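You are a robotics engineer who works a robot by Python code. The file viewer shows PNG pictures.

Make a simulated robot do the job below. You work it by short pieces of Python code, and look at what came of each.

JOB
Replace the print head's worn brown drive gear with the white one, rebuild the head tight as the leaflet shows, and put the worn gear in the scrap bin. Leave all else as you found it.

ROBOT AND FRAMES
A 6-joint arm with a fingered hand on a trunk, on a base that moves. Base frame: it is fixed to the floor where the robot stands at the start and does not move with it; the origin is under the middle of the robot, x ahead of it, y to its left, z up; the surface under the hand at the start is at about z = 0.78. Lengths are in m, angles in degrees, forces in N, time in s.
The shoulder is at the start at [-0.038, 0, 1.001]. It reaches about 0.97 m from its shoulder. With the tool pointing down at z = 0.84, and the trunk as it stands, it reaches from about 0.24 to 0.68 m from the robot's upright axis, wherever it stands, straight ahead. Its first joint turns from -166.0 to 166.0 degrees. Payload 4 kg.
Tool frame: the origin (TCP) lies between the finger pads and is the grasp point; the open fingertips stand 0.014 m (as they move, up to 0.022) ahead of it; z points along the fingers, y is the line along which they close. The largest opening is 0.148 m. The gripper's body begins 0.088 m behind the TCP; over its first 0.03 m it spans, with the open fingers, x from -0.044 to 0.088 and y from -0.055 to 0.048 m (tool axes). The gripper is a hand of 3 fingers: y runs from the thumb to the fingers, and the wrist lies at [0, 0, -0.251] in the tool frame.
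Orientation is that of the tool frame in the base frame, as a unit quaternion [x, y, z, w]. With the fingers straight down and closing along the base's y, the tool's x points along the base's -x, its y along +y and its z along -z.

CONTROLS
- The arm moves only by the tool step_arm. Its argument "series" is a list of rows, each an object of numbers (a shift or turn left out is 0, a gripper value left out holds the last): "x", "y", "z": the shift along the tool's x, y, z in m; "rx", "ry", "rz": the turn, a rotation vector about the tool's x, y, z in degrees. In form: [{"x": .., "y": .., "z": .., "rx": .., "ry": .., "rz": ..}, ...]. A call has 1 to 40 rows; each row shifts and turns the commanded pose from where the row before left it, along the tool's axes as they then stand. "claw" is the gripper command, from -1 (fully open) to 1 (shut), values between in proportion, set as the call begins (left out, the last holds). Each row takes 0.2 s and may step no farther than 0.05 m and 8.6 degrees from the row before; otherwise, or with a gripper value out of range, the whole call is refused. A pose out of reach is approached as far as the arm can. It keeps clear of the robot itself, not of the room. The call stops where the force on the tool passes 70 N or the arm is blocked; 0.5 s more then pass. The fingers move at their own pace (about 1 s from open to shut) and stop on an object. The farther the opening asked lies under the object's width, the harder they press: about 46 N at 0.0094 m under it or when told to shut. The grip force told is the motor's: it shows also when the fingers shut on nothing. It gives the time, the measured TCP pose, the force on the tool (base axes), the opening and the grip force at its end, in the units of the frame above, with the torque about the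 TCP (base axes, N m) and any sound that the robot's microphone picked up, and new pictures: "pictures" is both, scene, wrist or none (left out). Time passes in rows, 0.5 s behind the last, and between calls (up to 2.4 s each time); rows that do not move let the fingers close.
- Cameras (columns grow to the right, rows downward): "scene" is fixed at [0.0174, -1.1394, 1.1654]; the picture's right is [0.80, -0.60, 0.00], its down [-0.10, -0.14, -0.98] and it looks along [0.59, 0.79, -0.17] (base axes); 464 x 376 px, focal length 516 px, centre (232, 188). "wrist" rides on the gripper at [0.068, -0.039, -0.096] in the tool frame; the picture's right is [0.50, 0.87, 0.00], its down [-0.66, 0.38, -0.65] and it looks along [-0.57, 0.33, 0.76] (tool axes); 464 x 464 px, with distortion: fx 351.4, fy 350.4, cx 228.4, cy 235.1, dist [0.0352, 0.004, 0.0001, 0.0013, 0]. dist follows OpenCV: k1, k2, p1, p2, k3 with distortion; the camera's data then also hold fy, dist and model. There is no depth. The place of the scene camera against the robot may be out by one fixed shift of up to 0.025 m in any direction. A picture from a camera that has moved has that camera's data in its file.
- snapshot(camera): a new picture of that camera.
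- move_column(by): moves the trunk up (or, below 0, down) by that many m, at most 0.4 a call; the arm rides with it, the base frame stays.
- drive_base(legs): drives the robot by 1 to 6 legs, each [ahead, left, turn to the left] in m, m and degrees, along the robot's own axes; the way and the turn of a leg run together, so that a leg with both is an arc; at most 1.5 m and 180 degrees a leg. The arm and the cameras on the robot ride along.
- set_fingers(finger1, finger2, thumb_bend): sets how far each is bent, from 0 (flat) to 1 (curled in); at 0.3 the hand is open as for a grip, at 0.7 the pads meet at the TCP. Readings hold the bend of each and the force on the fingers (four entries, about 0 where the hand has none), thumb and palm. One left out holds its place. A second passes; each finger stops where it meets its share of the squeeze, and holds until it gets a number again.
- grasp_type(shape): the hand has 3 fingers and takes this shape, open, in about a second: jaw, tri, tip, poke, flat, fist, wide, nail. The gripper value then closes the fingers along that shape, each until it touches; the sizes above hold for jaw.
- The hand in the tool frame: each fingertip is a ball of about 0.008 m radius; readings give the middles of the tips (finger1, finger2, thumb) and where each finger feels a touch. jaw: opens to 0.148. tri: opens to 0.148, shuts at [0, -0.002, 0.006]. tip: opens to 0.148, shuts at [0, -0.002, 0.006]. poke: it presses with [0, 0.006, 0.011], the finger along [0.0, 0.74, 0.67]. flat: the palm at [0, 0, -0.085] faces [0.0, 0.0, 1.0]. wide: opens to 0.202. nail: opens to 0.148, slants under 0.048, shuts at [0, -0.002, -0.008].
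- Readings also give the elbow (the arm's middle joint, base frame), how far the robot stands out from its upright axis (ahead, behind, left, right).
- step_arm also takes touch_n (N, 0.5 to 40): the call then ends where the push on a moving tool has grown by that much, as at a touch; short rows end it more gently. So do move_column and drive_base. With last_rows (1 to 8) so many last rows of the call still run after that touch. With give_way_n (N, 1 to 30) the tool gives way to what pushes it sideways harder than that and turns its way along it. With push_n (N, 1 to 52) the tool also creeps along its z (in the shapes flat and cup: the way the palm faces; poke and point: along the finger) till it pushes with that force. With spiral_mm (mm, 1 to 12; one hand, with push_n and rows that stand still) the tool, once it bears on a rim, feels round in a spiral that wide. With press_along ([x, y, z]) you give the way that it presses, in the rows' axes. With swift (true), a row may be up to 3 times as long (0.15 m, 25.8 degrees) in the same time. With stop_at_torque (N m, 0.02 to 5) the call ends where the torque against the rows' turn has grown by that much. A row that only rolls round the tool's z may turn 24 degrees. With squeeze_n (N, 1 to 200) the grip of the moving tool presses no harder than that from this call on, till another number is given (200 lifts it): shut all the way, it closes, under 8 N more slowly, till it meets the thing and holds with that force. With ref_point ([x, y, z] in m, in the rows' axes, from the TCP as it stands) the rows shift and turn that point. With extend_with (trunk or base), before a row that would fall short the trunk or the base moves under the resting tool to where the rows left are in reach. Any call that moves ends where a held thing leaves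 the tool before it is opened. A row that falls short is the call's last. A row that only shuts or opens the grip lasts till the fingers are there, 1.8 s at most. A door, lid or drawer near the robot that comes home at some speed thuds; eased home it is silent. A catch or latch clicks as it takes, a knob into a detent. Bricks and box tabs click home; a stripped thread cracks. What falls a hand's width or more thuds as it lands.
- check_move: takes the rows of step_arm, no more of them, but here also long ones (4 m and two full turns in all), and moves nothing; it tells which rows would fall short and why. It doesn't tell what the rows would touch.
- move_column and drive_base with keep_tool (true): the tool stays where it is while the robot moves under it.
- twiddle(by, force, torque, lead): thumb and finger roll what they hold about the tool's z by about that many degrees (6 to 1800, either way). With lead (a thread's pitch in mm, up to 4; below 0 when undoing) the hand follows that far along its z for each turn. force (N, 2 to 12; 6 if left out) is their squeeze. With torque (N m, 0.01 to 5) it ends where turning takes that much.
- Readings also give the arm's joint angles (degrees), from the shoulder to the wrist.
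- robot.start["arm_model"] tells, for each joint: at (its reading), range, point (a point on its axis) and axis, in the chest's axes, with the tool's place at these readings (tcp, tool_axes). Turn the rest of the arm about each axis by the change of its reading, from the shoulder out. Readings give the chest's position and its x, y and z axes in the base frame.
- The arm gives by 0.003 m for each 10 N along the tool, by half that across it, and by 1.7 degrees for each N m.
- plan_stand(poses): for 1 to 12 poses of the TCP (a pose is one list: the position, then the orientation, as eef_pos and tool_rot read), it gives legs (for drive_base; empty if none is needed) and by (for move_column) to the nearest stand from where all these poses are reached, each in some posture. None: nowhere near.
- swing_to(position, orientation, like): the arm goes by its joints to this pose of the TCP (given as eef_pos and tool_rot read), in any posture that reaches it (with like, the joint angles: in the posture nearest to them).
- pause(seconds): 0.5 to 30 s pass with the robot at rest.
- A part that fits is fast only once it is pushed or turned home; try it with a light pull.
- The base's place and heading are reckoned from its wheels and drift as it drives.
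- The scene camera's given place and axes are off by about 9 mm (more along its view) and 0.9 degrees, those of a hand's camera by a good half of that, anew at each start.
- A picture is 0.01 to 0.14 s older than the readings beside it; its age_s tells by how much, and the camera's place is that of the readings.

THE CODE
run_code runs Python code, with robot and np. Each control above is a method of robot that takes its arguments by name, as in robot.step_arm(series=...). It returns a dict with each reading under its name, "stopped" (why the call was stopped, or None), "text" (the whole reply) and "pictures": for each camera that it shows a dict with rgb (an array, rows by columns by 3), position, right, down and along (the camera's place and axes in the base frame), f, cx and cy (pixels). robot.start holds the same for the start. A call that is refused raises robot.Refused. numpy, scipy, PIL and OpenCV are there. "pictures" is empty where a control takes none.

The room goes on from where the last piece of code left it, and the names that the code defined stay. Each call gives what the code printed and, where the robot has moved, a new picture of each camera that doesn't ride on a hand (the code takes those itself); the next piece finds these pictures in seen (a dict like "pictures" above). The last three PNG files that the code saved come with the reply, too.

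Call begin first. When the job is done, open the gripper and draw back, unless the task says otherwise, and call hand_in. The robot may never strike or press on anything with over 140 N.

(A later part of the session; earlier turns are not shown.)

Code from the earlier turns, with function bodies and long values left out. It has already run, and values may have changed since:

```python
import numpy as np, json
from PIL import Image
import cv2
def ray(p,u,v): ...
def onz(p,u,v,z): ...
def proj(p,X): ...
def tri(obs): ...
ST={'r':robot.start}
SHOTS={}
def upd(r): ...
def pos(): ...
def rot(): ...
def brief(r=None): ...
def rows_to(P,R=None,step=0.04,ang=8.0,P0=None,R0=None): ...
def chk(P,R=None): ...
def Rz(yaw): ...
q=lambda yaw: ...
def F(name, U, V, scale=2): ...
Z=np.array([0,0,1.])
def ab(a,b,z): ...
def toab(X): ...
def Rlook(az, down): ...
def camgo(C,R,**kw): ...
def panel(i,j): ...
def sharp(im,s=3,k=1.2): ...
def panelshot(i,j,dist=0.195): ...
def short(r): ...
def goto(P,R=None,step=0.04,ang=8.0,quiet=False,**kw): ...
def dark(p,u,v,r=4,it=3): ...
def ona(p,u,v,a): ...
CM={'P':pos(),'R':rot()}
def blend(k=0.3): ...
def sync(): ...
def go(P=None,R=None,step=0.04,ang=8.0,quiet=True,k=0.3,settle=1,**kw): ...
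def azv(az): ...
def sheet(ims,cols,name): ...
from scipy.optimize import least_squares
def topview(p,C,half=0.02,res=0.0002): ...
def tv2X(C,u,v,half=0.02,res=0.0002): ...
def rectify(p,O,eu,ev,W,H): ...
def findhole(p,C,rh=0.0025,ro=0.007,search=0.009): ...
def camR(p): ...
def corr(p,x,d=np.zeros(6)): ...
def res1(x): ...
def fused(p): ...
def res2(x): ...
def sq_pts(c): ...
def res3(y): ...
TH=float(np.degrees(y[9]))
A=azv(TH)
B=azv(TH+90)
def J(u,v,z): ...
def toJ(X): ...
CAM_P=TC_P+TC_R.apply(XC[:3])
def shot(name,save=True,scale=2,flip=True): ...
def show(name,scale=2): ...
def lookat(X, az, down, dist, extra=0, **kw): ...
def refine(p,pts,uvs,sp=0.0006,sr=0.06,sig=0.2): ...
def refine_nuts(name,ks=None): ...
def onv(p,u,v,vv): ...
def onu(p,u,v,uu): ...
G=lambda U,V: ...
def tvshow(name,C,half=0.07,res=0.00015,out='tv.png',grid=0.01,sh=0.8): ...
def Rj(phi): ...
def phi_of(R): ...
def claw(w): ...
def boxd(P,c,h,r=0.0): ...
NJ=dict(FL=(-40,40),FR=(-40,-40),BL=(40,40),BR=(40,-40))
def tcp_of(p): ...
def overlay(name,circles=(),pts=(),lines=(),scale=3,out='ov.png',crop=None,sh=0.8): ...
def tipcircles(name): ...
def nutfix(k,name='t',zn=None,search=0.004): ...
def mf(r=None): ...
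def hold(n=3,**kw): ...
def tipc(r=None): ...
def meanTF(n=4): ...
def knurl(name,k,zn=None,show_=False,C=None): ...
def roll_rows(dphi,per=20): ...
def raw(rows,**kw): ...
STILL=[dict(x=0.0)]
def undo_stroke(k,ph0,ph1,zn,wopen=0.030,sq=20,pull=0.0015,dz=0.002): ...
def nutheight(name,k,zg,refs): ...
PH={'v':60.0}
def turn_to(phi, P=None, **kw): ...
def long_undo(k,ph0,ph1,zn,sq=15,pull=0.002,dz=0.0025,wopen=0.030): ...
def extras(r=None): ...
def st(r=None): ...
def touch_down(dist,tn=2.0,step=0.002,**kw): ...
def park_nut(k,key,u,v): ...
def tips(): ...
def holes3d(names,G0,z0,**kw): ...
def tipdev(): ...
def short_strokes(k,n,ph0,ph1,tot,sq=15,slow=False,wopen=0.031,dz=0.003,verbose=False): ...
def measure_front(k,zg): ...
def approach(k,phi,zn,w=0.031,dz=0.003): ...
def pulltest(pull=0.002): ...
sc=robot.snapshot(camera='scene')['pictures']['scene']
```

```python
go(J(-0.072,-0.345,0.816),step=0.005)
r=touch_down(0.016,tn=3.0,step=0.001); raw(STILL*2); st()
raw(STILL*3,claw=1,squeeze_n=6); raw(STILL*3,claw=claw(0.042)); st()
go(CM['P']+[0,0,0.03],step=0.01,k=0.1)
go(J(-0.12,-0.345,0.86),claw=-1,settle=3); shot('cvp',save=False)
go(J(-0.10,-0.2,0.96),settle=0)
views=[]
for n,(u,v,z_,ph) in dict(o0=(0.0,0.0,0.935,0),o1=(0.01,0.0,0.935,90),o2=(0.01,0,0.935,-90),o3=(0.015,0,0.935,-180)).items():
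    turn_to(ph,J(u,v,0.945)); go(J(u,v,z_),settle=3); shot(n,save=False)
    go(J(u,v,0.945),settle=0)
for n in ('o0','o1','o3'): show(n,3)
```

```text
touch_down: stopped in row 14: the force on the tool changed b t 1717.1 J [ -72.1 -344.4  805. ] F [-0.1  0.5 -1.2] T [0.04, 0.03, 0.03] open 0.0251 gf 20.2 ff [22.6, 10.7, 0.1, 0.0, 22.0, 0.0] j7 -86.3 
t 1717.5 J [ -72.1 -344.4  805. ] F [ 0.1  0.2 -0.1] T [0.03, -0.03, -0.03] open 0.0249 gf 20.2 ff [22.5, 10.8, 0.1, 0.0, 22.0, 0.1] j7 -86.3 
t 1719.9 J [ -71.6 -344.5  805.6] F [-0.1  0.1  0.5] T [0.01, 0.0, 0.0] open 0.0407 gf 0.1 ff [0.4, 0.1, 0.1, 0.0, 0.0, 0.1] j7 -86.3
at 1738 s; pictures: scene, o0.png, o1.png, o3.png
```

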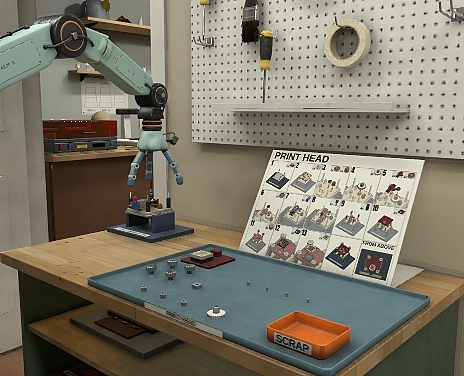

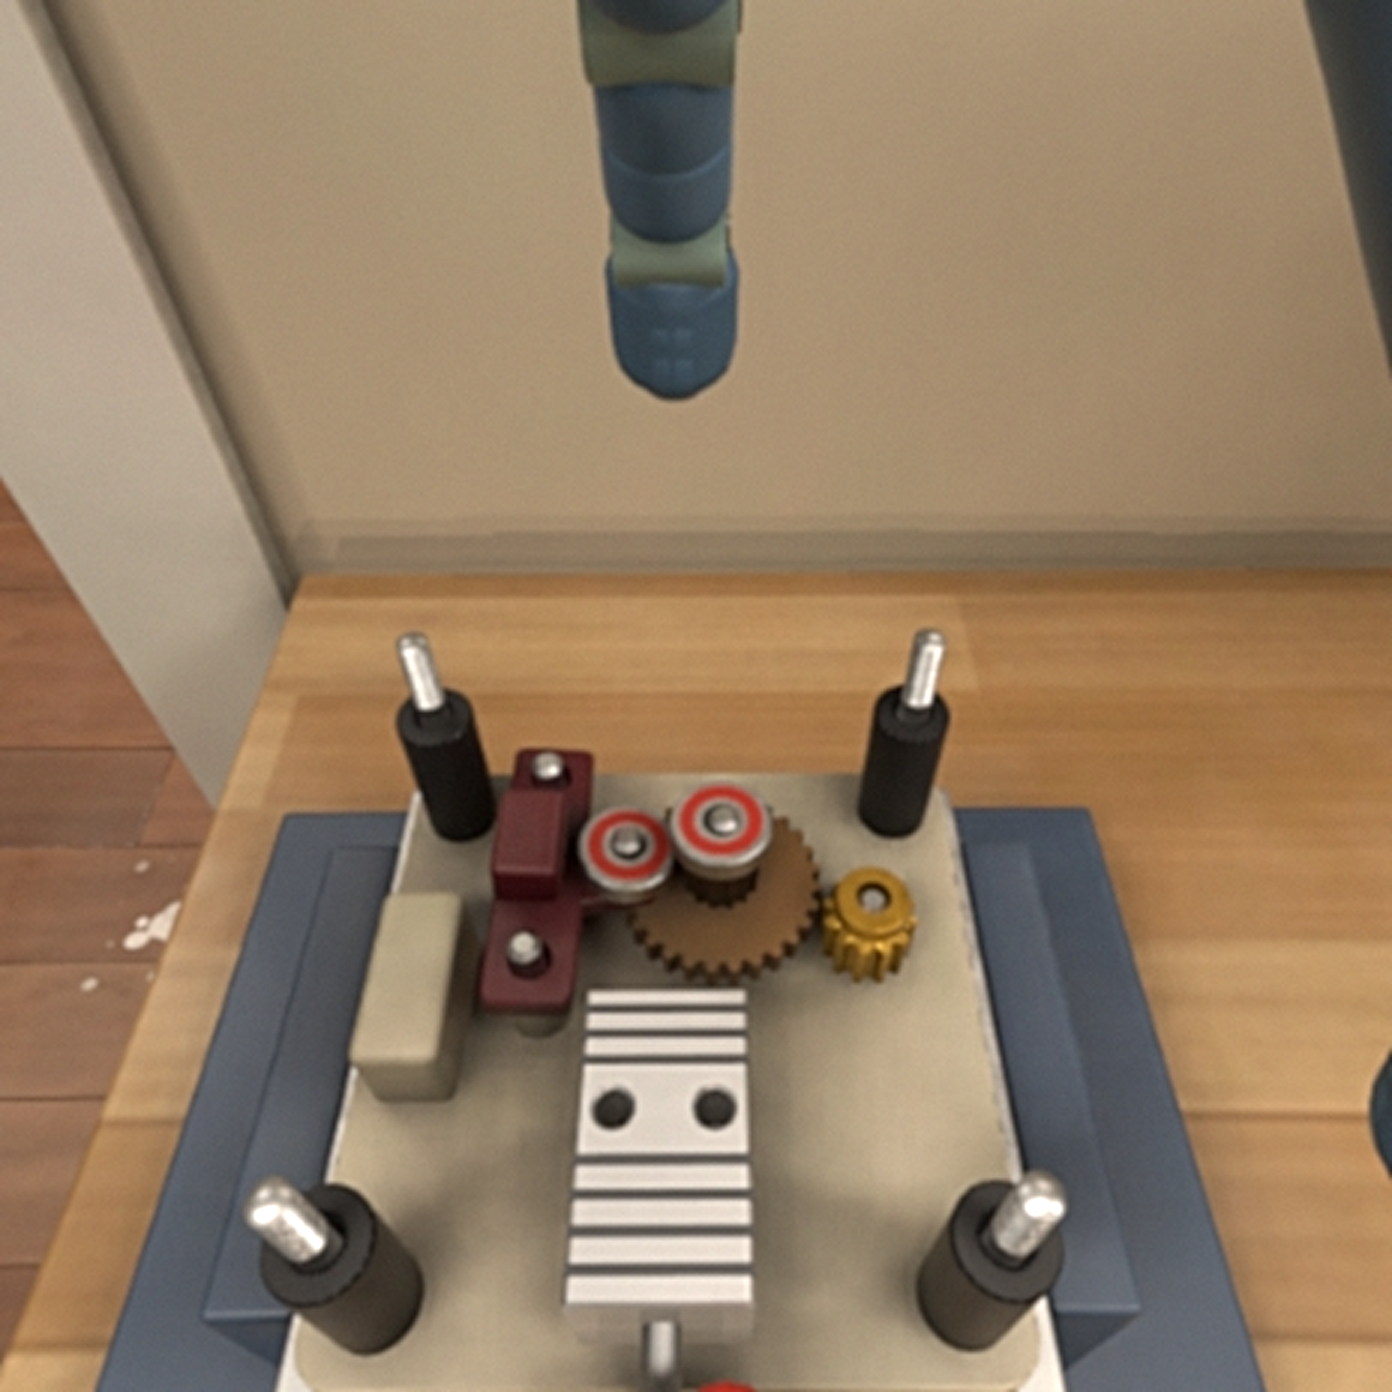

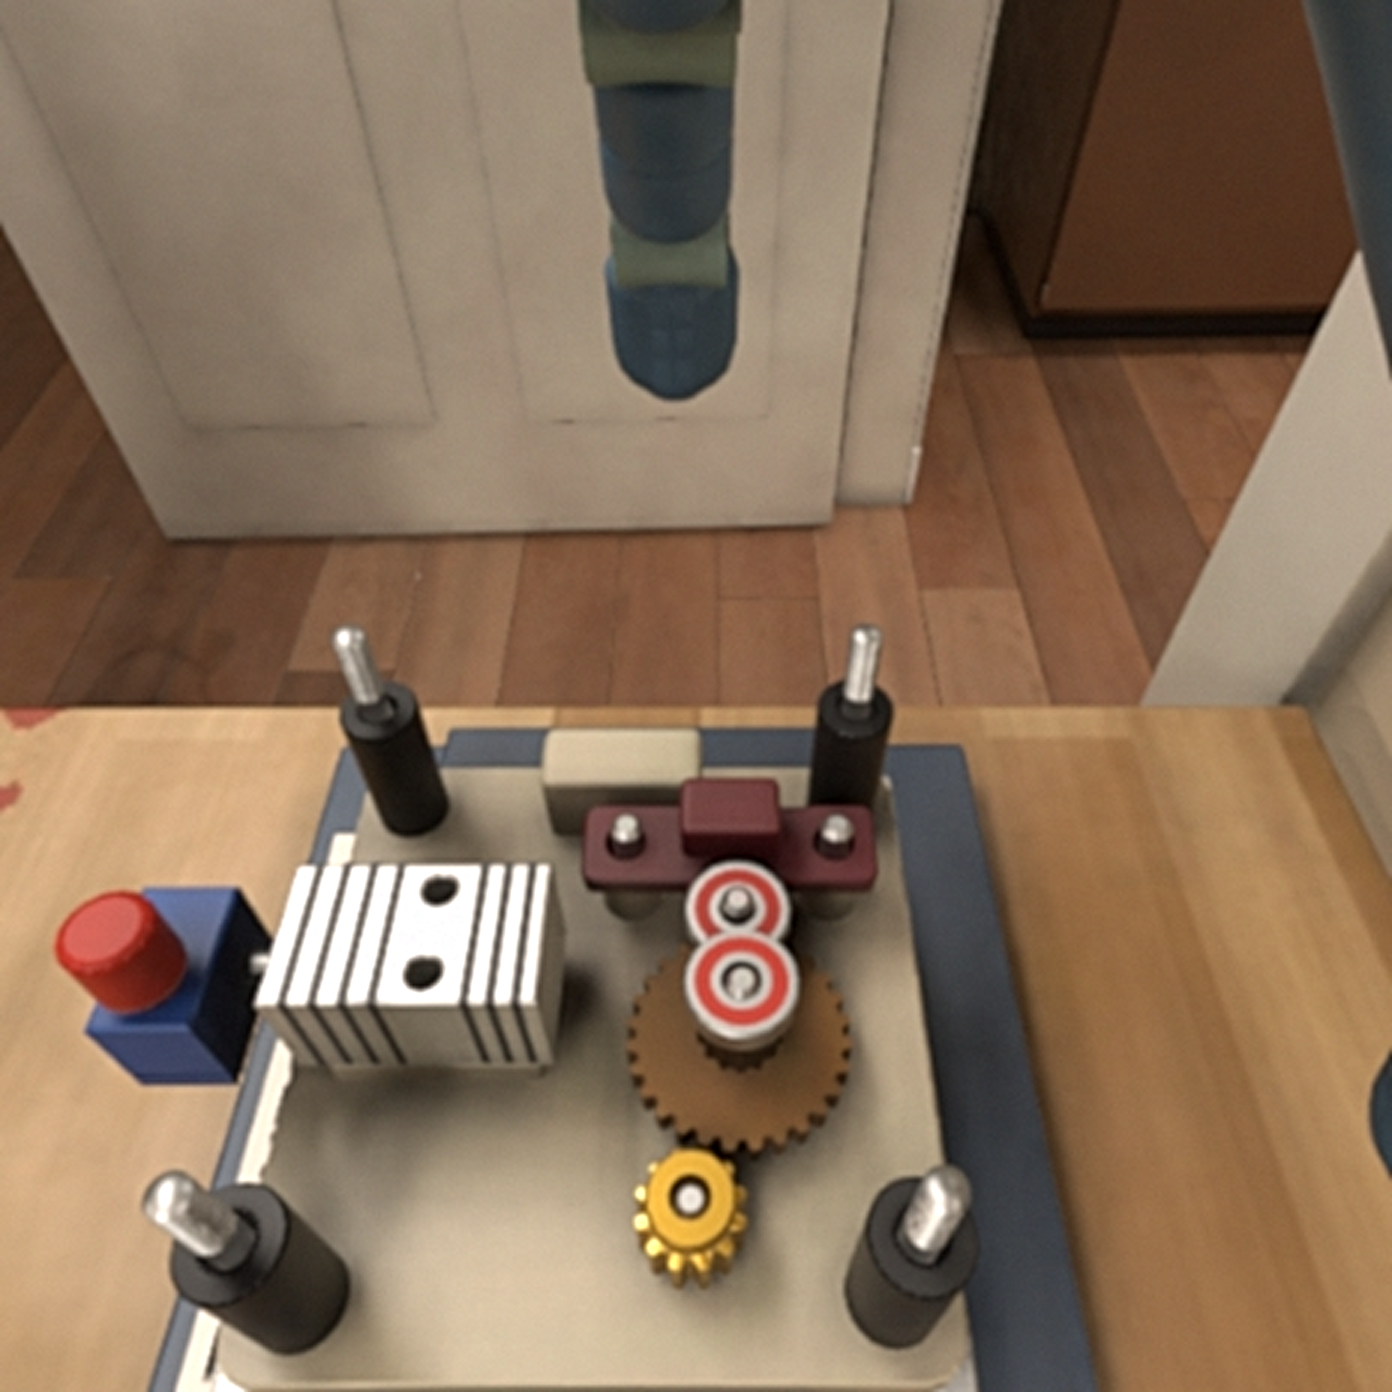

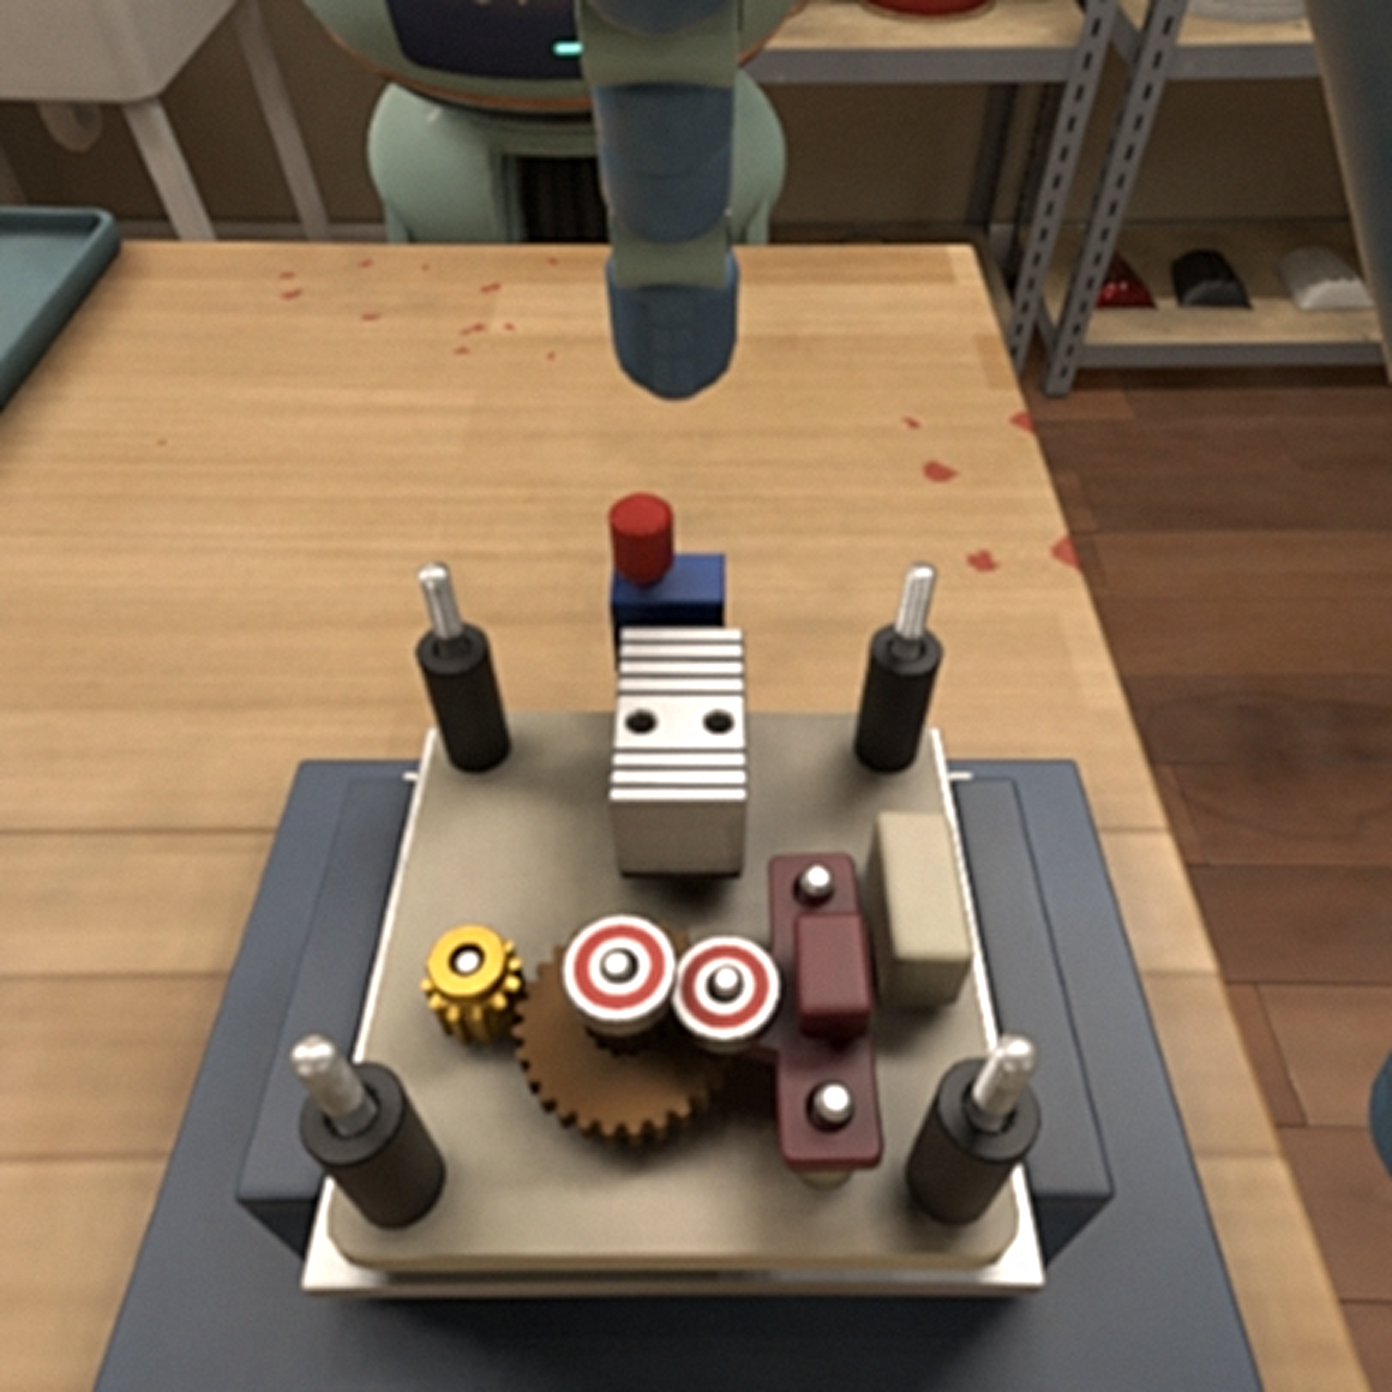

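```python
show('o2',3)
go(J(-0.01,0,0.97),Rj(-180),settle=0)
R=Rlook(TH-180,80); C=J(0.015,0.0,0.88)+0.225*np.array([np.cos(np.radians(80))*A[0],np.cos(np.radians(80))*A[1],np.sin(np.radians(80))])
T=C-R.apply(CAM_P); print(toJ(T),[toJ(T+R.apply(t)) for t in ST['r']['fingertips']],toJ(T+R.apply([0,0,-0.25])))
turn_to(-90,J(-0.01,0,0.97))
R=Rlook(TH-90,85); C=J(0.01,0.015,0.88)+0.235*np.array([np.cos(np.radians(85))*B[0],np.cos(np.radians(85))*B[1],np.sin(np.radians(85))])
T=C-R.apply(CAM_P); print(toJ(T),[toJ(T+R.apply(t)) for t in ST['r']['fingertips']],toJ(T+R.apply([0,0,-0.25])))
print(robot.check_move(series=rows_to(T,R,0.1,20))['text'])
```

```text
[ 0.0362 -0.0052  0.9888] [array([ 0.0745, -0.076 ,  1.0047]), array([-0.0309, -0.0045,  0.9418]), array([0.0753, 0.0662, 1.0046])] [-0.0918 -0.0052  1.2036]
[0.0152 0.0275 1.0002] [array([0.086 , 0.0642, 1.0194]), array([ 0.0145, -0.0352,  0.9475]), array([-0.0562,  0.0651,  1.0194])] [ 0.0152 -0.1188  1.203 ]
every row is in reach
fingertips at the last pose, as now bent (base frame): [[0.829, 0.299, 1.019], [0.779, 0.187, 0.947], [0.69, 0.271, 1.019]]
at 1740 s; pictures: scene, o2.png
```

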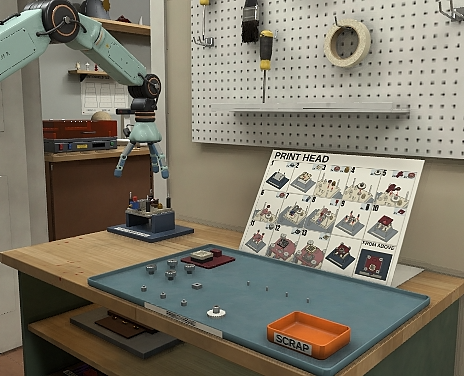

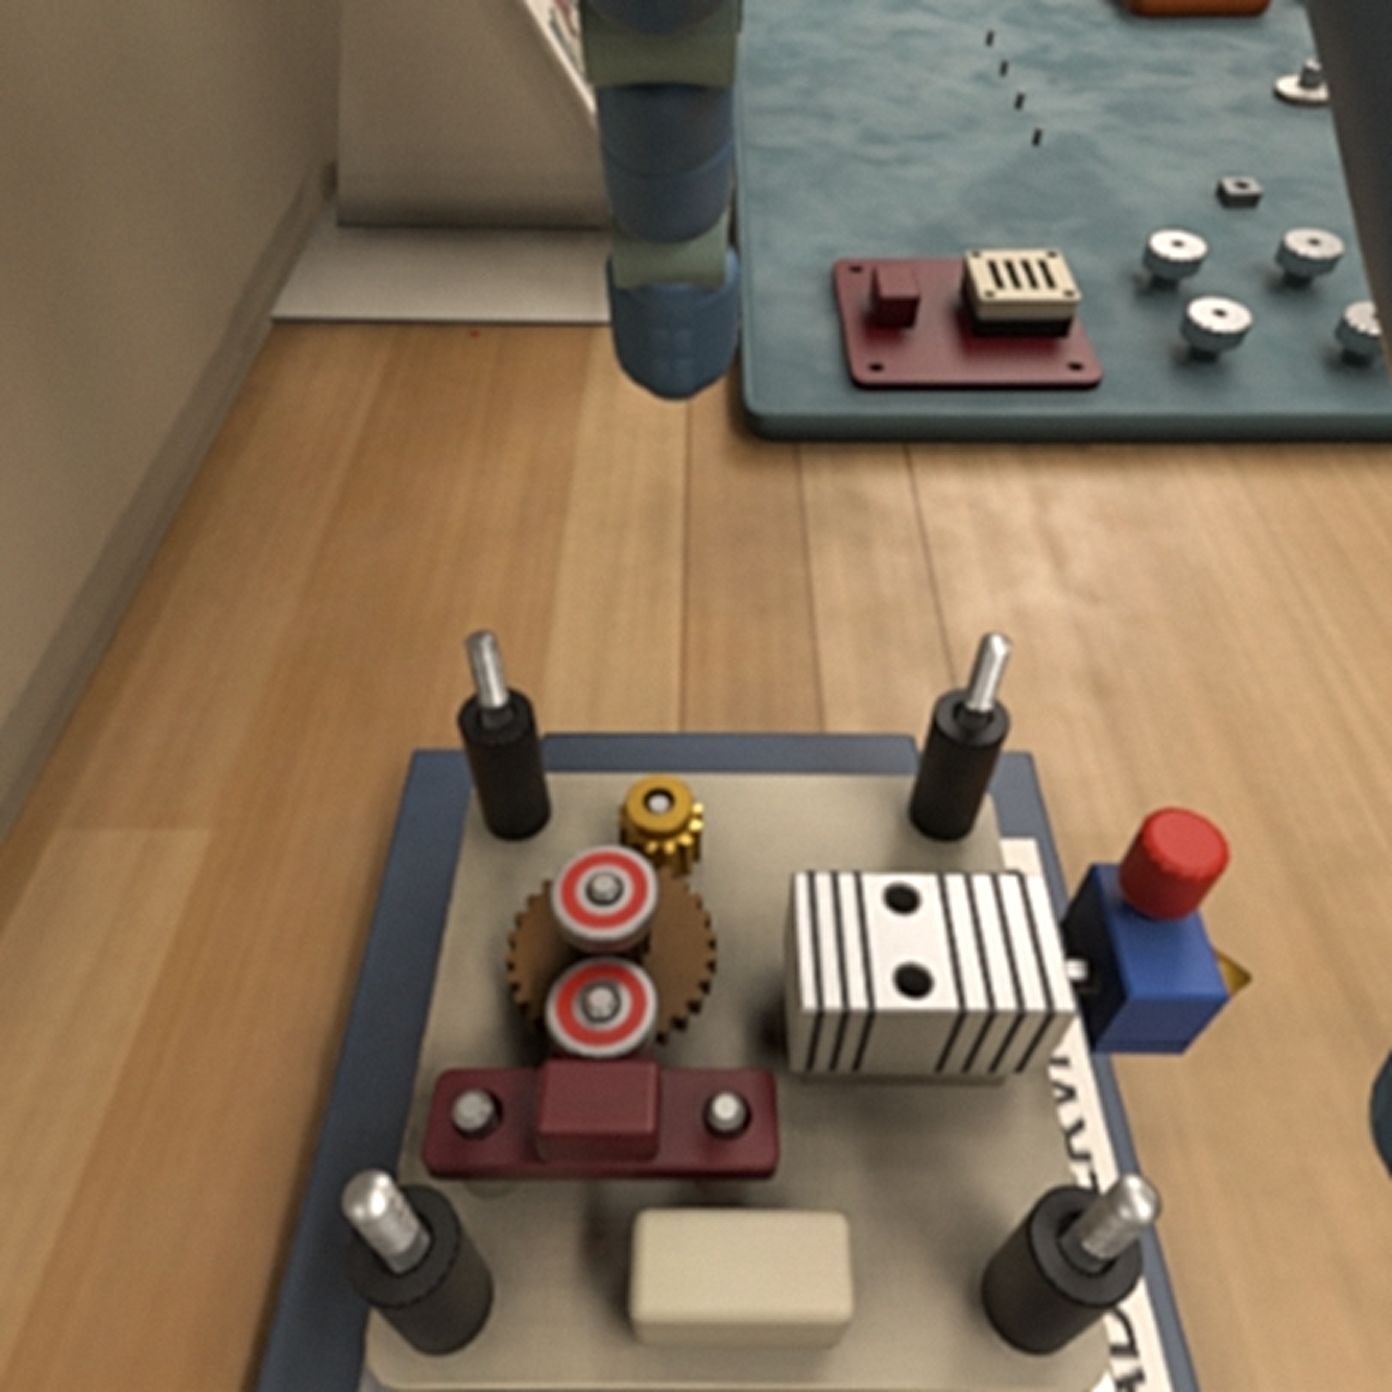

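```python
go(T-[0,0,0.015],R,settle=3); shot('top',scale=3); st()
go(J(-0.03,0,0.98),Rj(-60),settle=0); go(J(-0.08,-0.05,0.98),Rj(20),settle=0); PH['v']=20
lookat(J(0.02,0.0,0.875),TH+55,22,0.225,extra=0,settle=3); st(); print(ST['r']['joint angles'],[ (toJ(pos()+rot().apply(t))*1000).round() for t in ST['r']['fingertips']]); shot('low1',scale=3)
go(J(-0.05,-0.05,0.99),Rj(20),settle=0)
```

```text
t 1742.0 J [ 15.7  27.5 985.4] F [ 0.3 -0.   0.1] T [0.0, -0.03, -0.03] open 0.1473 gf 0.0 ff [0.1, 0.0, 0.1, 0.1, 0.1, 0.0] j7 9.8 
t 1748.1 J [-43.9 -82.8 914.3] F [0.5 0.3 0.2] T [-0.01, 0.02, -0.01] open 0.1473 gf 0.1 ff [0.1, 0.0, 0.0, 0.0, 0.0, 0.1] j7 -163.1 
[9.6, 39.3, 0.0, 96.9, 47.4, 35.6, -163.1] [array([-121.,  -70.,  891.]), array([  0., -21., 946.]), array([  -5., -152.,  889.])]
at 1750 s; pictures: scene, top.png, low1.png
```

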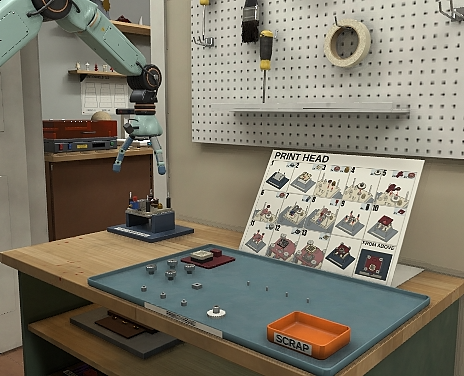

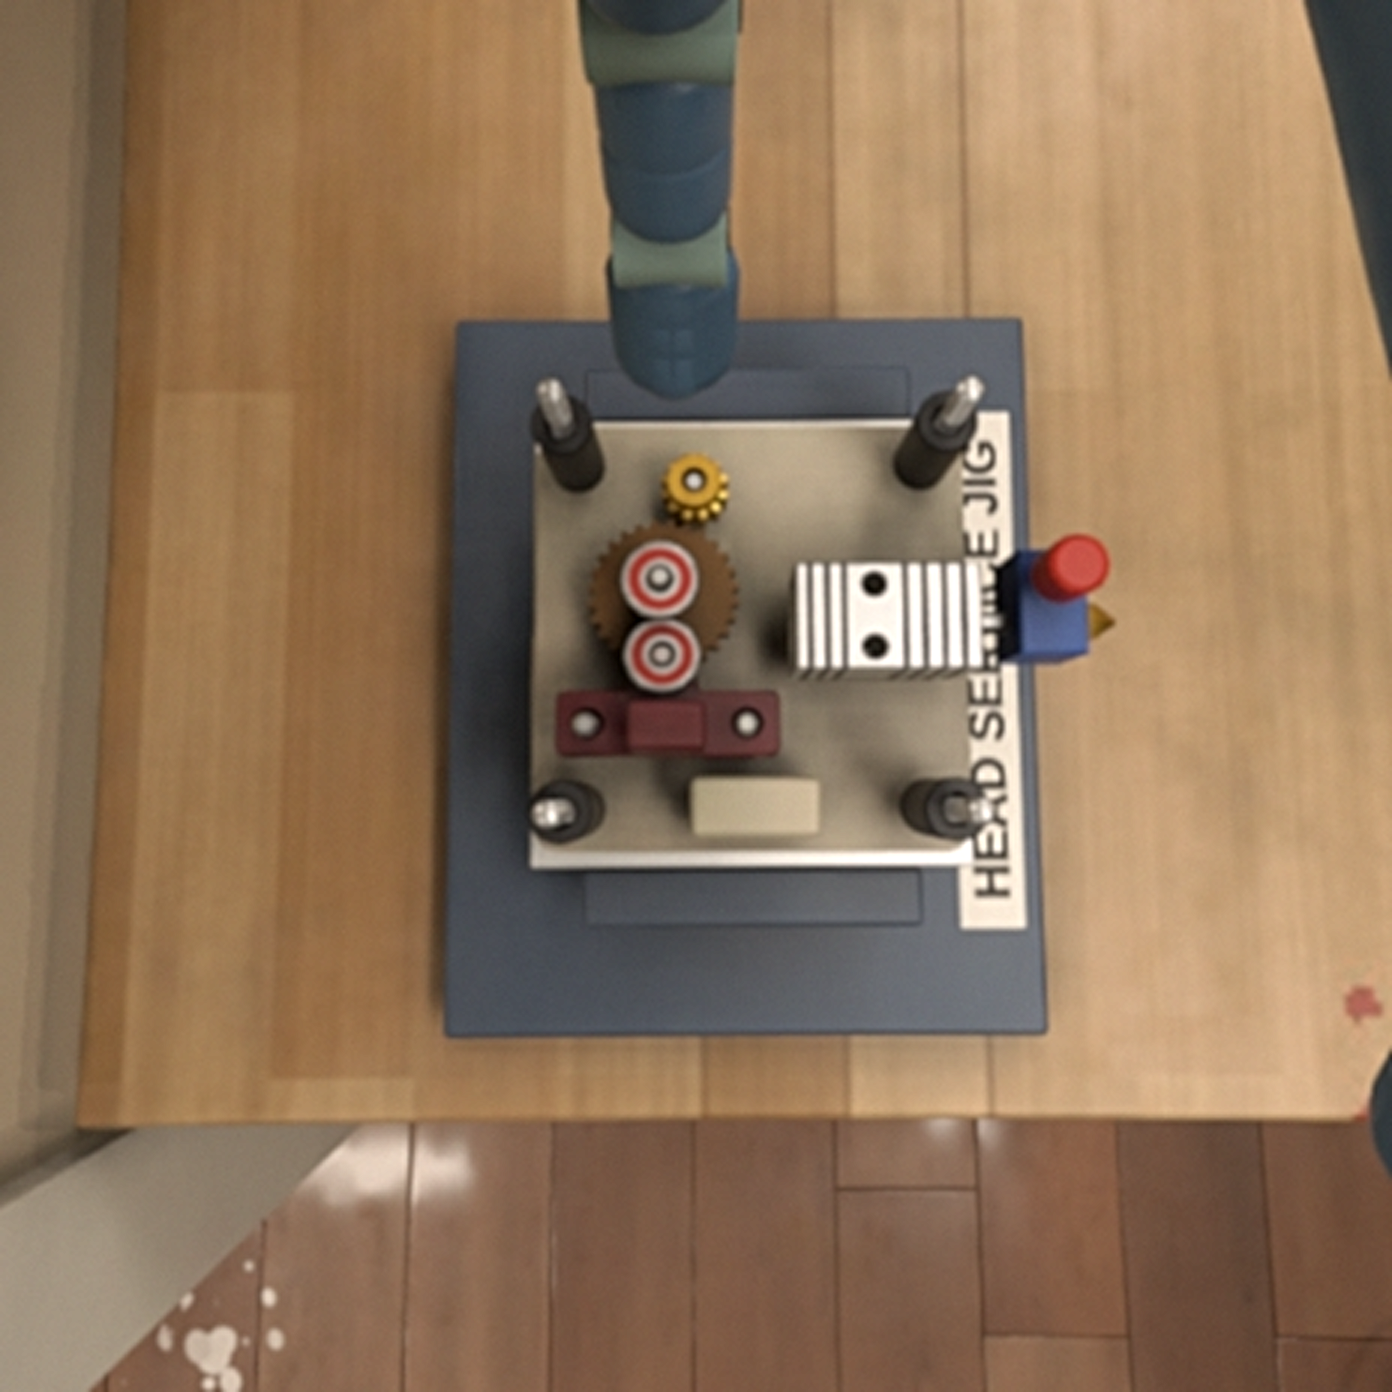

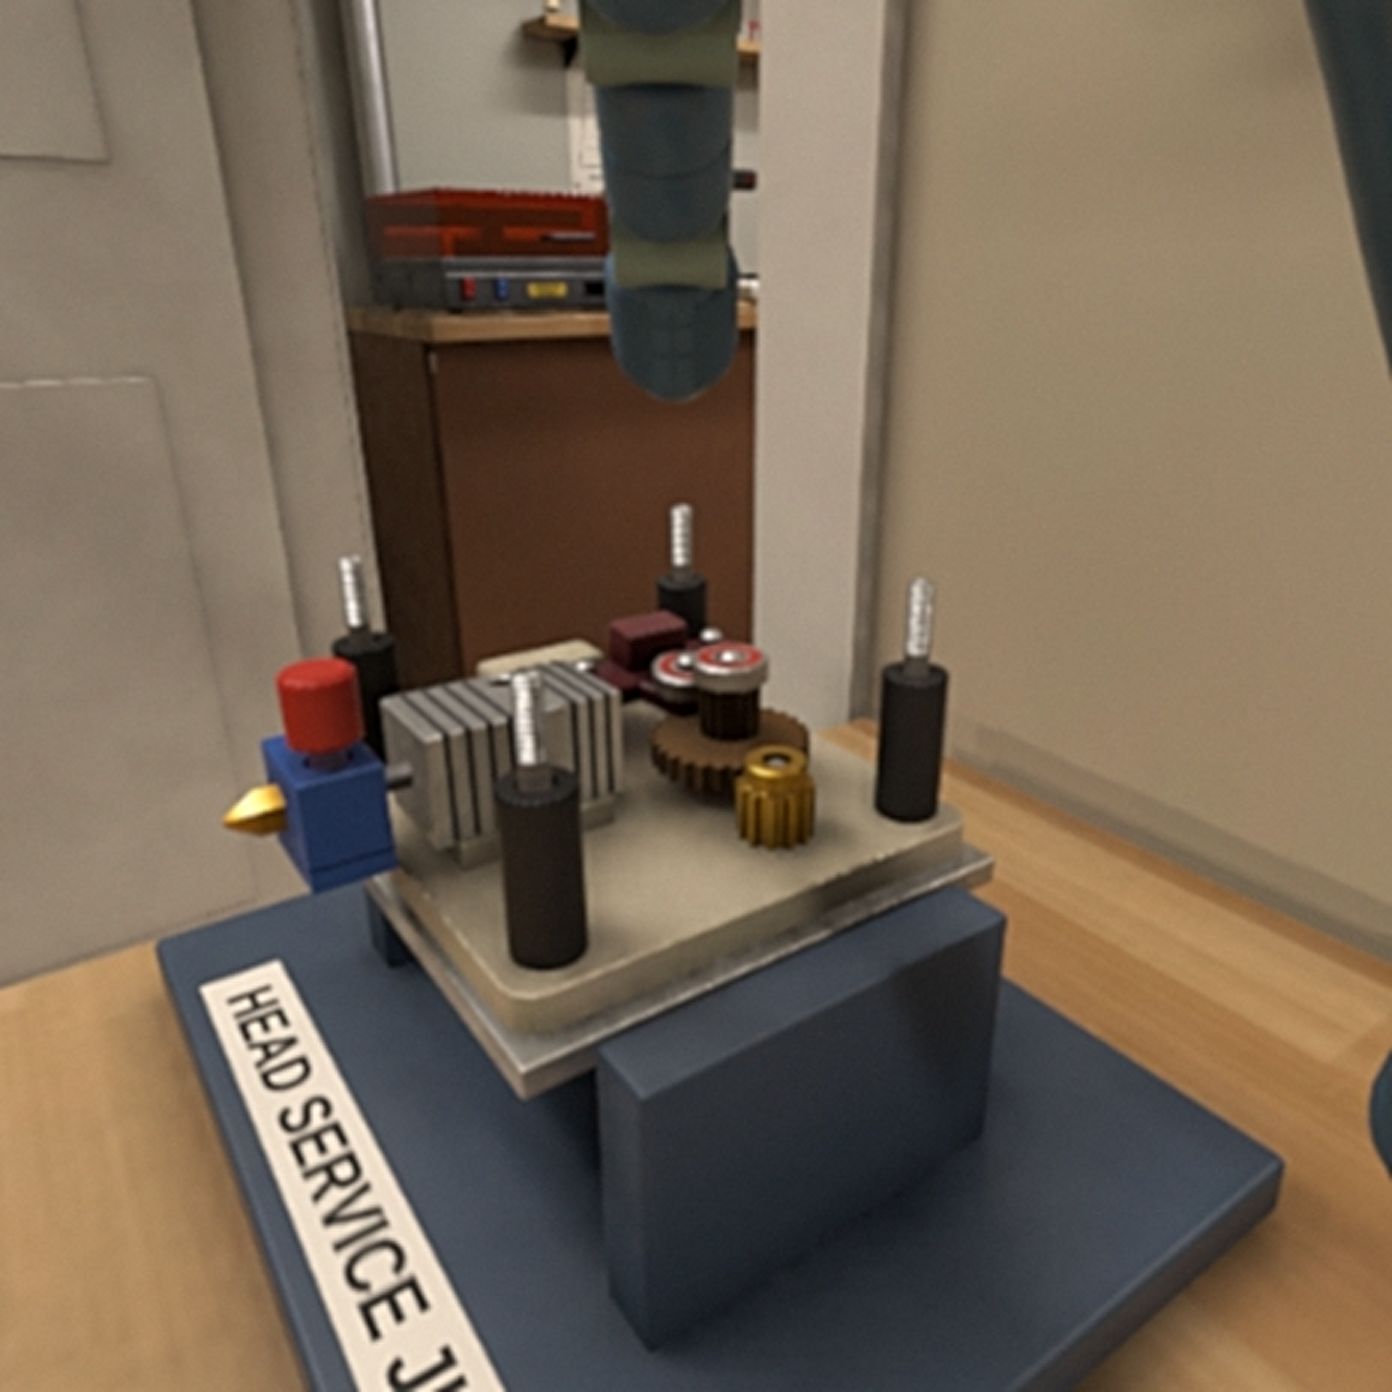

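```python
CL={'o0':dict(sBL=(413,648),sBR=(929,645),sFL=(270,1202),sFR=(1041,1197),hL=(613,1108),hR=(716,1108),bd=(722,820),bi=(626,847),pin=(873,897),pB=(547,766),pF=(523,945)),
'o1':dict(sFL=(349,641),sBL=(865,640),sFR=(168,1194),sBR=(947,1190),hL=(438,890),hR=(422,972),bd=(742,981),bi=(738,908),pin=(690,1195),pF=(626,828),pB=(837,828)),
'o2':dict(sBR=(481,645),sFR=(995,648),sBL=(370,1197),sFL=(1135,1198),hR=(902,898),hL=(913,980),bd=(604,890),bi=(601,1005),pin=(659,800),pB=(473,1108),pF=(727,1108)),
'o3':dict(sFR=(433,577),sFL=(921,577),sBR=(313,1057),sBL=(1014,1057),hR=(640,721),hL=(718,721),bd=(620,968),bi=(726,987),pin=(468,958),pF=(817,880),pB=(832,1102)),
'top':dict(sBR=(549,392),sFR=(970,389),sBL=(547,812),sFL=(980,808),hR=(874,583),hL=(875,645),bd=(659,578),bi=(661,654),pin=(694,481),pB=(584,722),pF=(747,722)),
'low1':dict(sFL=(349,566),sBL=(681,514),sBR=(923,589),sFR=(526,685),bd=(730,657),pin=(777,762))}
def findring(p,C,search=0.002):
    # centre of the red seal ring of a bearing whose top lies at C's height
    res=0.0001;half=0.012; im=topview(p,C,half,res).astype(np.float32)
    red=np.clip((im[...,0]-0.5*(im[...,1]+im[...,2]))/(im.sum(2)+30)*3,0,None)*np.clip(im[...,0]/150,0,1)
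    k=80; yy,xx=np.mgrid[-k:k+1,-k:k+1]; rr=np.hypot(xx,yy)*res
    K=np.exp(-((rr-0.0053)/0.0009)**2); K/=K.sum(); K2=np.exp(-((rr-0.0072)/0.0005)**2)+np.exp(-((rr-0.0033)/0.0005)**2); K=(K-0.7*K2/K2.sum()).astype(np.float32)
    sc=cv2.filter2D(red,-1,K); n=sc.shape[0]; yy,xx=np.mgrid[:n,:n]; sc[np.hypot(xx-n/2,yy-n/2)*res>search]=-9
    v,u=np.unravel_index(sc.argmax(),sc.shape)
    return proj(p,tv2X(C,u,v,half,res))[0],sc.max()
def BA(obs,names,P0,fixed_xy={},sig=None):
    ks=list(P0)
    def f(x):
        pts=x[:3*len(ks)].reshape(-1,3); out=[]
        for i,n in enumerate(names):
            d=x[3*len(ks)+6*i:3*len(ks)+6*i+6]; q=corr(SHOTS[n],np.zeros(6),d)
            kk=list(obs[n]); e=proj(q,pts[[ks.index(k) for k in kk]])-np.array([obs[n][k] for k in kk])
            out+=list((e/np.array([(sig or {}).get(k,0.5) for k in kk])[:,None]).ravel())+list(d[:3]/0.0006)+list(d[3:]/np.radians(0.06))
        for k,xy in fixed_xy.items(): out+=list((toJ(pts[ks.index(k)])[:2]-xy)/0.00003)
        return np.array(out)
    s_=least_squares(f,np.r_[np.concatenate([P0[k] for k in ks]),np.zeros(6*len(names))],x_scale=0.001,loss='soft_l1',f_scale=2)
    pts=dict(zip(ks,s_.x[:3*len(ks)].reshape(-1,3))); D=s_.x[3*len(ks):].reshape(-1,6)
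    return pts,{n:corr(SHOTS[n],np.zeros(6),D[i]) for i,n in enumerate(names)},s_
obs={n:{k:np.array(F(n,*uv,3)[1:]) for k,uv in d.items()} for n,d in CL.items()}
names=list(CL); P0={k:tri([(SHOTS[n],*obs[n][k]) for n in names if k in obs[n]])[0] for k in CL['o0']}
fx={'s'+k:np.array(v)/1000 for k,v in NJ.items()}
PT,Q,s_=BA(obs,names,P0,fx)
for n in names[:5]:
    for k in ('hL','hR'): obs[n][k]=findhole(Q[n],PT[k],rh=0.0022,ro=0.004,search=0.001)[0] if findhole(Q[n],PT[k],rh=0.0022,ro=0.004,search=0.001)[0] is not None else obs[n][k]
    for k in ('bd','bi'): obs[n][k]=findring(Q[n],PT[k])[0]
PT,Q,s_=BA(obs,names,PT,fx,dict(hL=.15,hR=.15,bd=.15,bi=.15)); print(np.std(s_.fun))
for n in names: SHOTS[n]=Q[n]
for k,X in PT.items(): print(k,(toJ(X)*1000).round(2))
for n,o in dict(hTopBL=[('o0',505,790),('o1',777,781),('o2',541,1128),('o3',868,1010)],hTopFR=[('o0',560,873),('o1',684,834),('o2',655,1062),('o3',797,915)],barBR=[('o0',592,752),('o1',875,882),('o2',436,1072),('o3',780,1158)],barFL=[('o0',481,1003),('o1',589,809),('o2',778,1168),('o3',854,857)],blkFL=[('o0',352,1060),('o1',547,731),('o2',852,1318),('o3',940,814)],sinkBR=[('o0',746,992),('o1',549,1005),('o2',795,874),('o3',612,799)],gearc=[('o0',724,893),('o1',739,1044),('o2',611,957),('o3',624,1032)]).items():
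    X,e=tri([F(*a_,3) for a_ in o]); print(n,(toJ(X)*1000).round(1),np.abs(e).max())
tvshow('top',J(0.012,0,0.878),0.045,0.00008,'tv.png',0.005);
```

```text
0.6047655465477388
sBL [ 40.    40.   903.58]
sBR [ 40.01 -40.   903.91]
sFL [-40.    39.99 903.9 ]
sFR [-40.01 -40.   903.99]
hL [-24.18   6.75 885.17]
hR [-24.19  -6.24 885.19]
bd [ 19.95  -7.52 885.29]
bi [ 19.77   7.35 878.58]
pin [ 12.9  -31.8  873.37]
pB [ 36.12  21.85 878.12]
pF [  2.05  22.03 878.53]
hTopBL [ 26.1  26.8 884.7] 1.2
hTopFR [ 11.5  17.6 883.6] 1.3
barBR [ 42.4  15.  873.7] 1.5
barFL [ -4.8  28.5 874.3] 1.0
blkFL [-13.3  45.1 874.3] 1.5
sinkBR [ -8.  -10.5 884.7] 4.0
gearc [ 20.1  -7.9 863.1] 1.0
at 1750 s; pictures: tv.png
```

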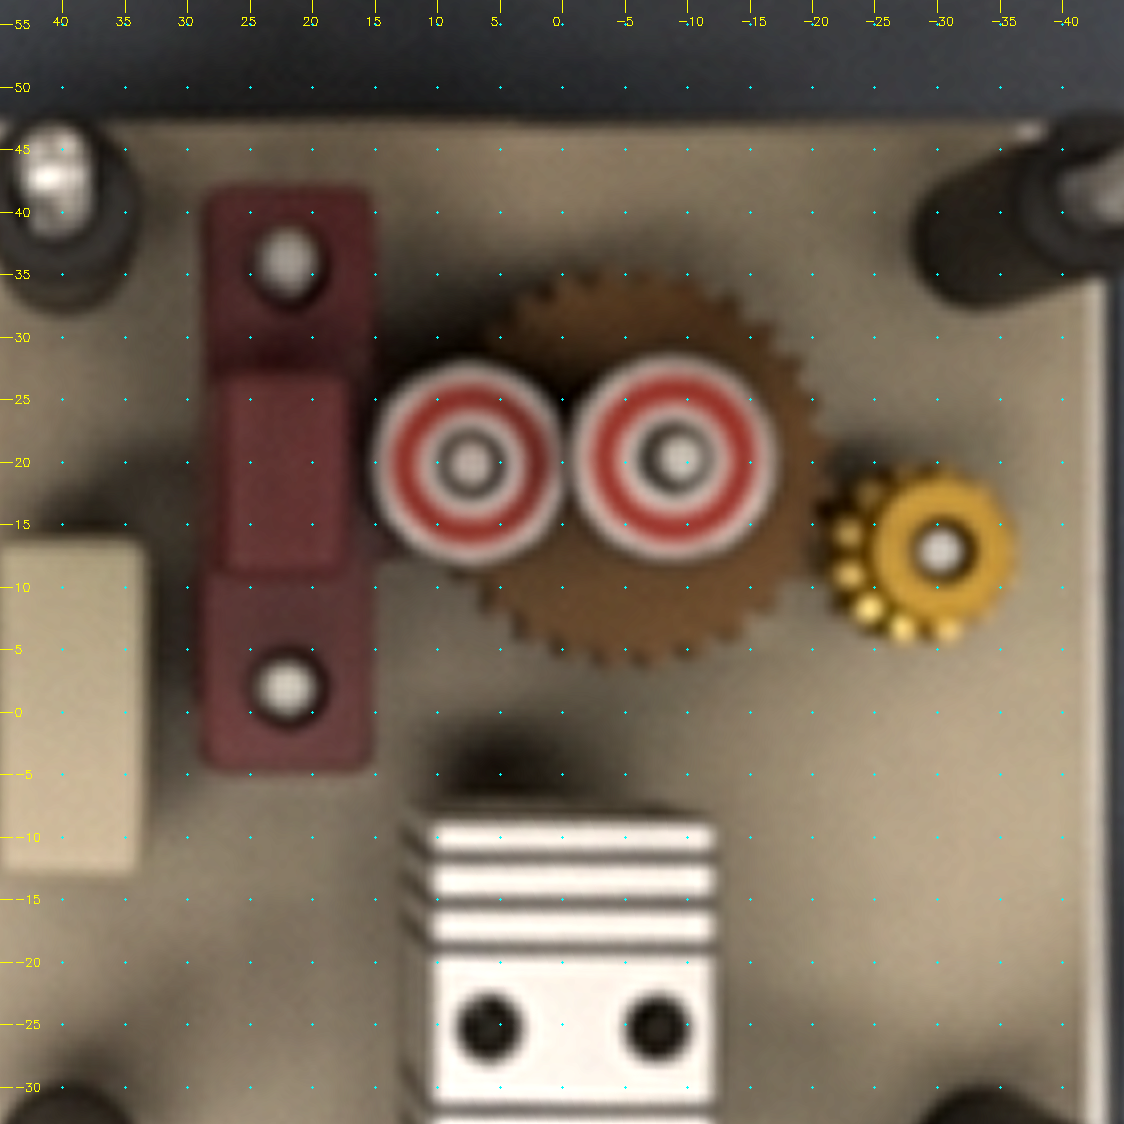

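```python
def ringfix(C,name='t',search=0.004):
    p=shot(name,save=False); uv,s_=findring(p,C,search); X=onz(p,uv[0],uv[1],C[2]); T,R=tcp_of(p)
    return toab(T-X),X,s_
def sinkfix(name):
    p=SHOTS[name];P_=[];U=[]
    for k in ('hL','hR'):
        uv,s_=findhole(p,PT[k],rh=0.0022,ro=0.004,search=0.003)
        if uv is not None: P_.append(PT[k]);U.append(uv)
    if P_: SHOTS[name],s_=refine(p,P_,U)
    return len(P_)
def nudge(d,**kw):  # shift in jig axes, m
    v=CM['R'].inv().apply(d[0]*A+d[1]*B+d[2]*Z); return raw([dict(x=float(v[0]),y=float(v[1]),z=float(v[2]))]+STILL*2,**kw)
raw(STILL*2,claw=claw(0.023),squeeze_n=10)
bd=toJ(PT['bd'])
turn_to(-90,J(bd[0],bd[1],0.95)); go(J(bd[0],bd[1],0.925),settle=2); e,X,s_=ringfix(PT['bd']); print(e*1000,s_)
go(J(bd[0],bd[1],0.905),step=0.005,touch_n=3,settle=2); e,X,s_=ringfix(PT['bd'],'h1'); print(e*1000,s_); st(); show('h1',3)
```

```text
[-1.0453 -0.1147 39.8535] 0.59329146
[-0.6952  0.4705 19.8418] 0.6507088
t 1757.3 J [ 20.1  -5.8 905.1] F [-0.7  0.1 -0.6] T [0.0, 0.03, -0.01] open 0.0218 gf 0.1 ff [0.0, 0.0, 0.0, 0.0, 0.0, 0.1] j7 37.1
at 1757 s; pictures: scene, h1.png
```

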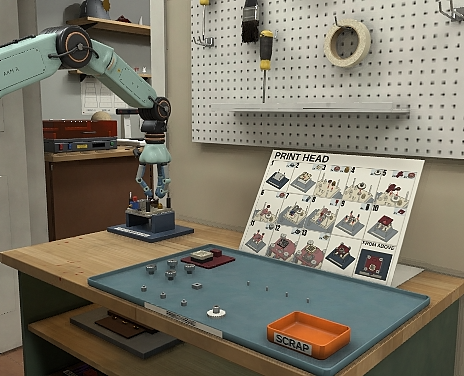

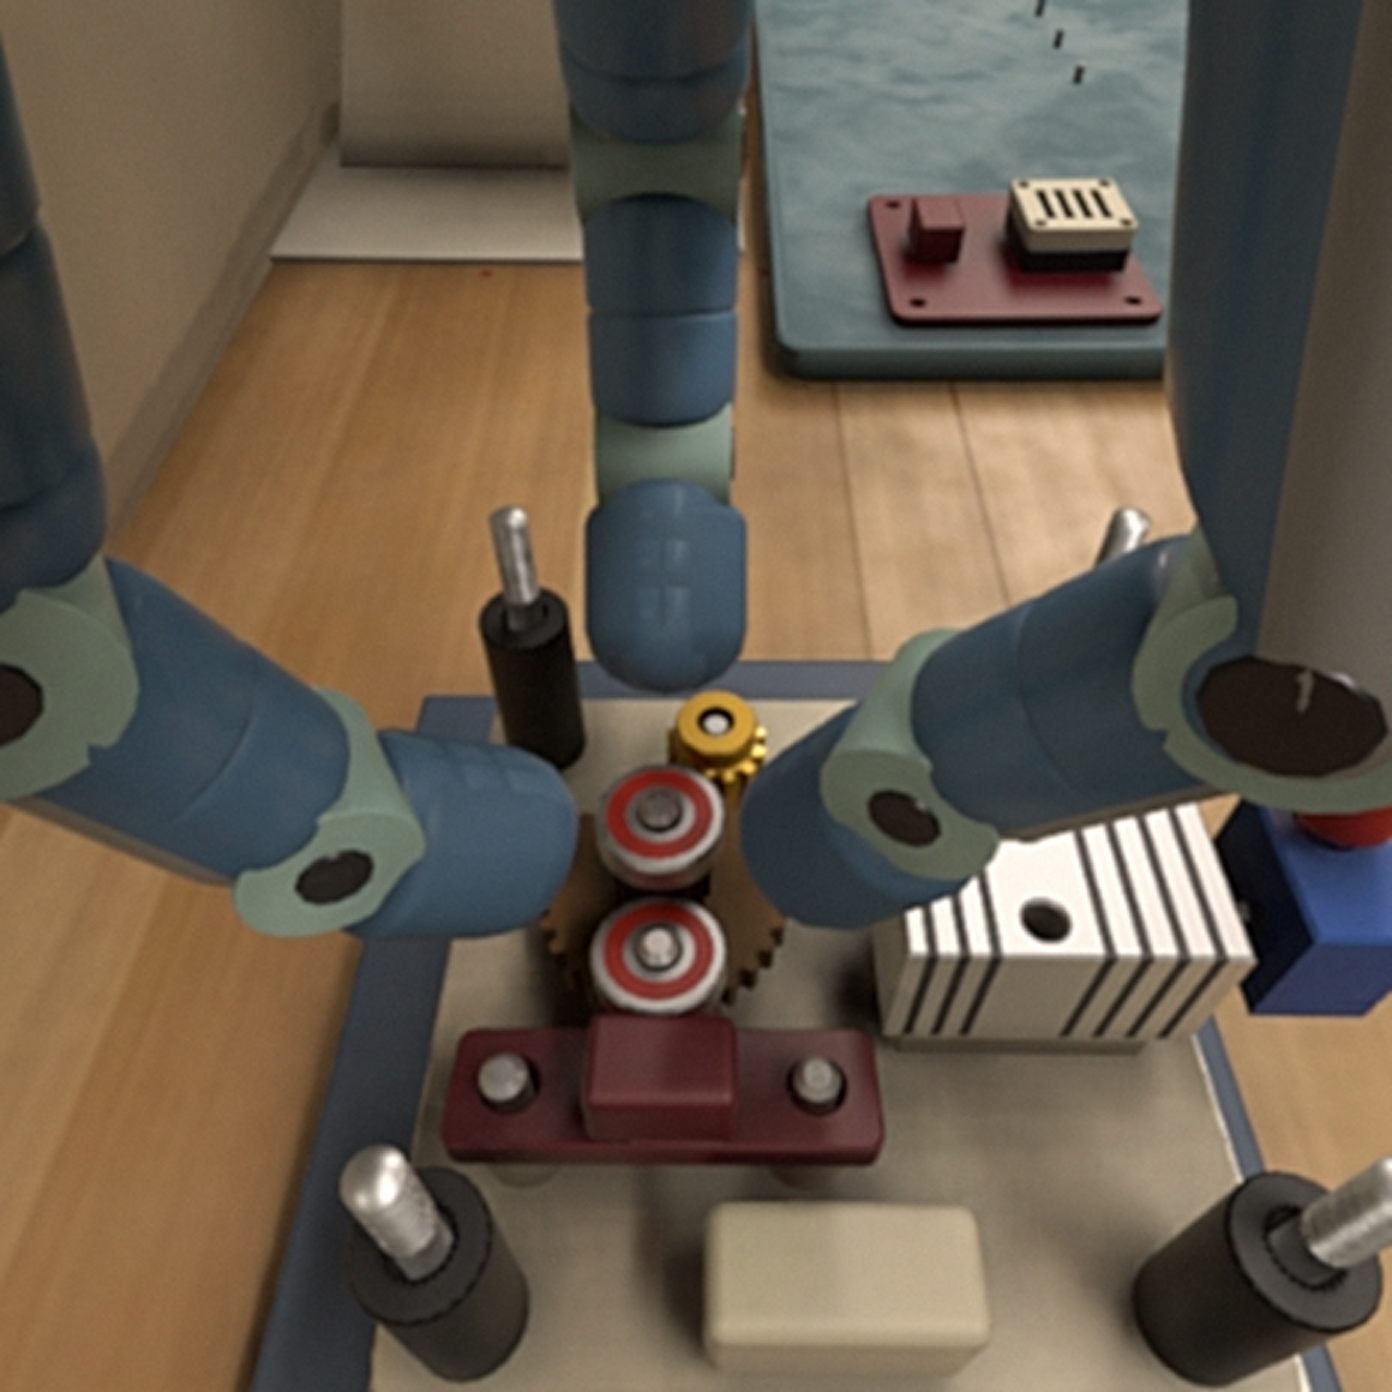

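```python
nudge([0.0005,-0.0004,0])
r=touch_down(CM['P'][2]-0.8900,tn=2.5,step=0.002); hold(2); e,X,s_=ringfix(PT['bd'],'h1'); print(e*1000,s_); st(); print(ST['r'].get('touch'))
show('h1',3)
```

```text
touch_down: no touch t 1760.0 J [ 20.   -7.6 889.7] F [ 0.1 -0.4 -0.1] T [-0.01, 0.01, 0.01] open 0.0218 gf 0.1 ff [0.0, 0.1, 0.1, 0.0, 0.1, 0.0] j7 37.1 
[-0.0052  0.3752  5.2361] 0.73980147
t 1760.5 J [ 19.9  -7.6 889.7] F [-0.2  0.   0.2] T [-0.02, 0.04, -0.02] open 0.0218 gf 0.1 ff [0.0, 0.0, 0.1, 0.0, 0.0, 0.0] j7 37.1 
None
at 1761 s; pictures: scene, h1.png
```

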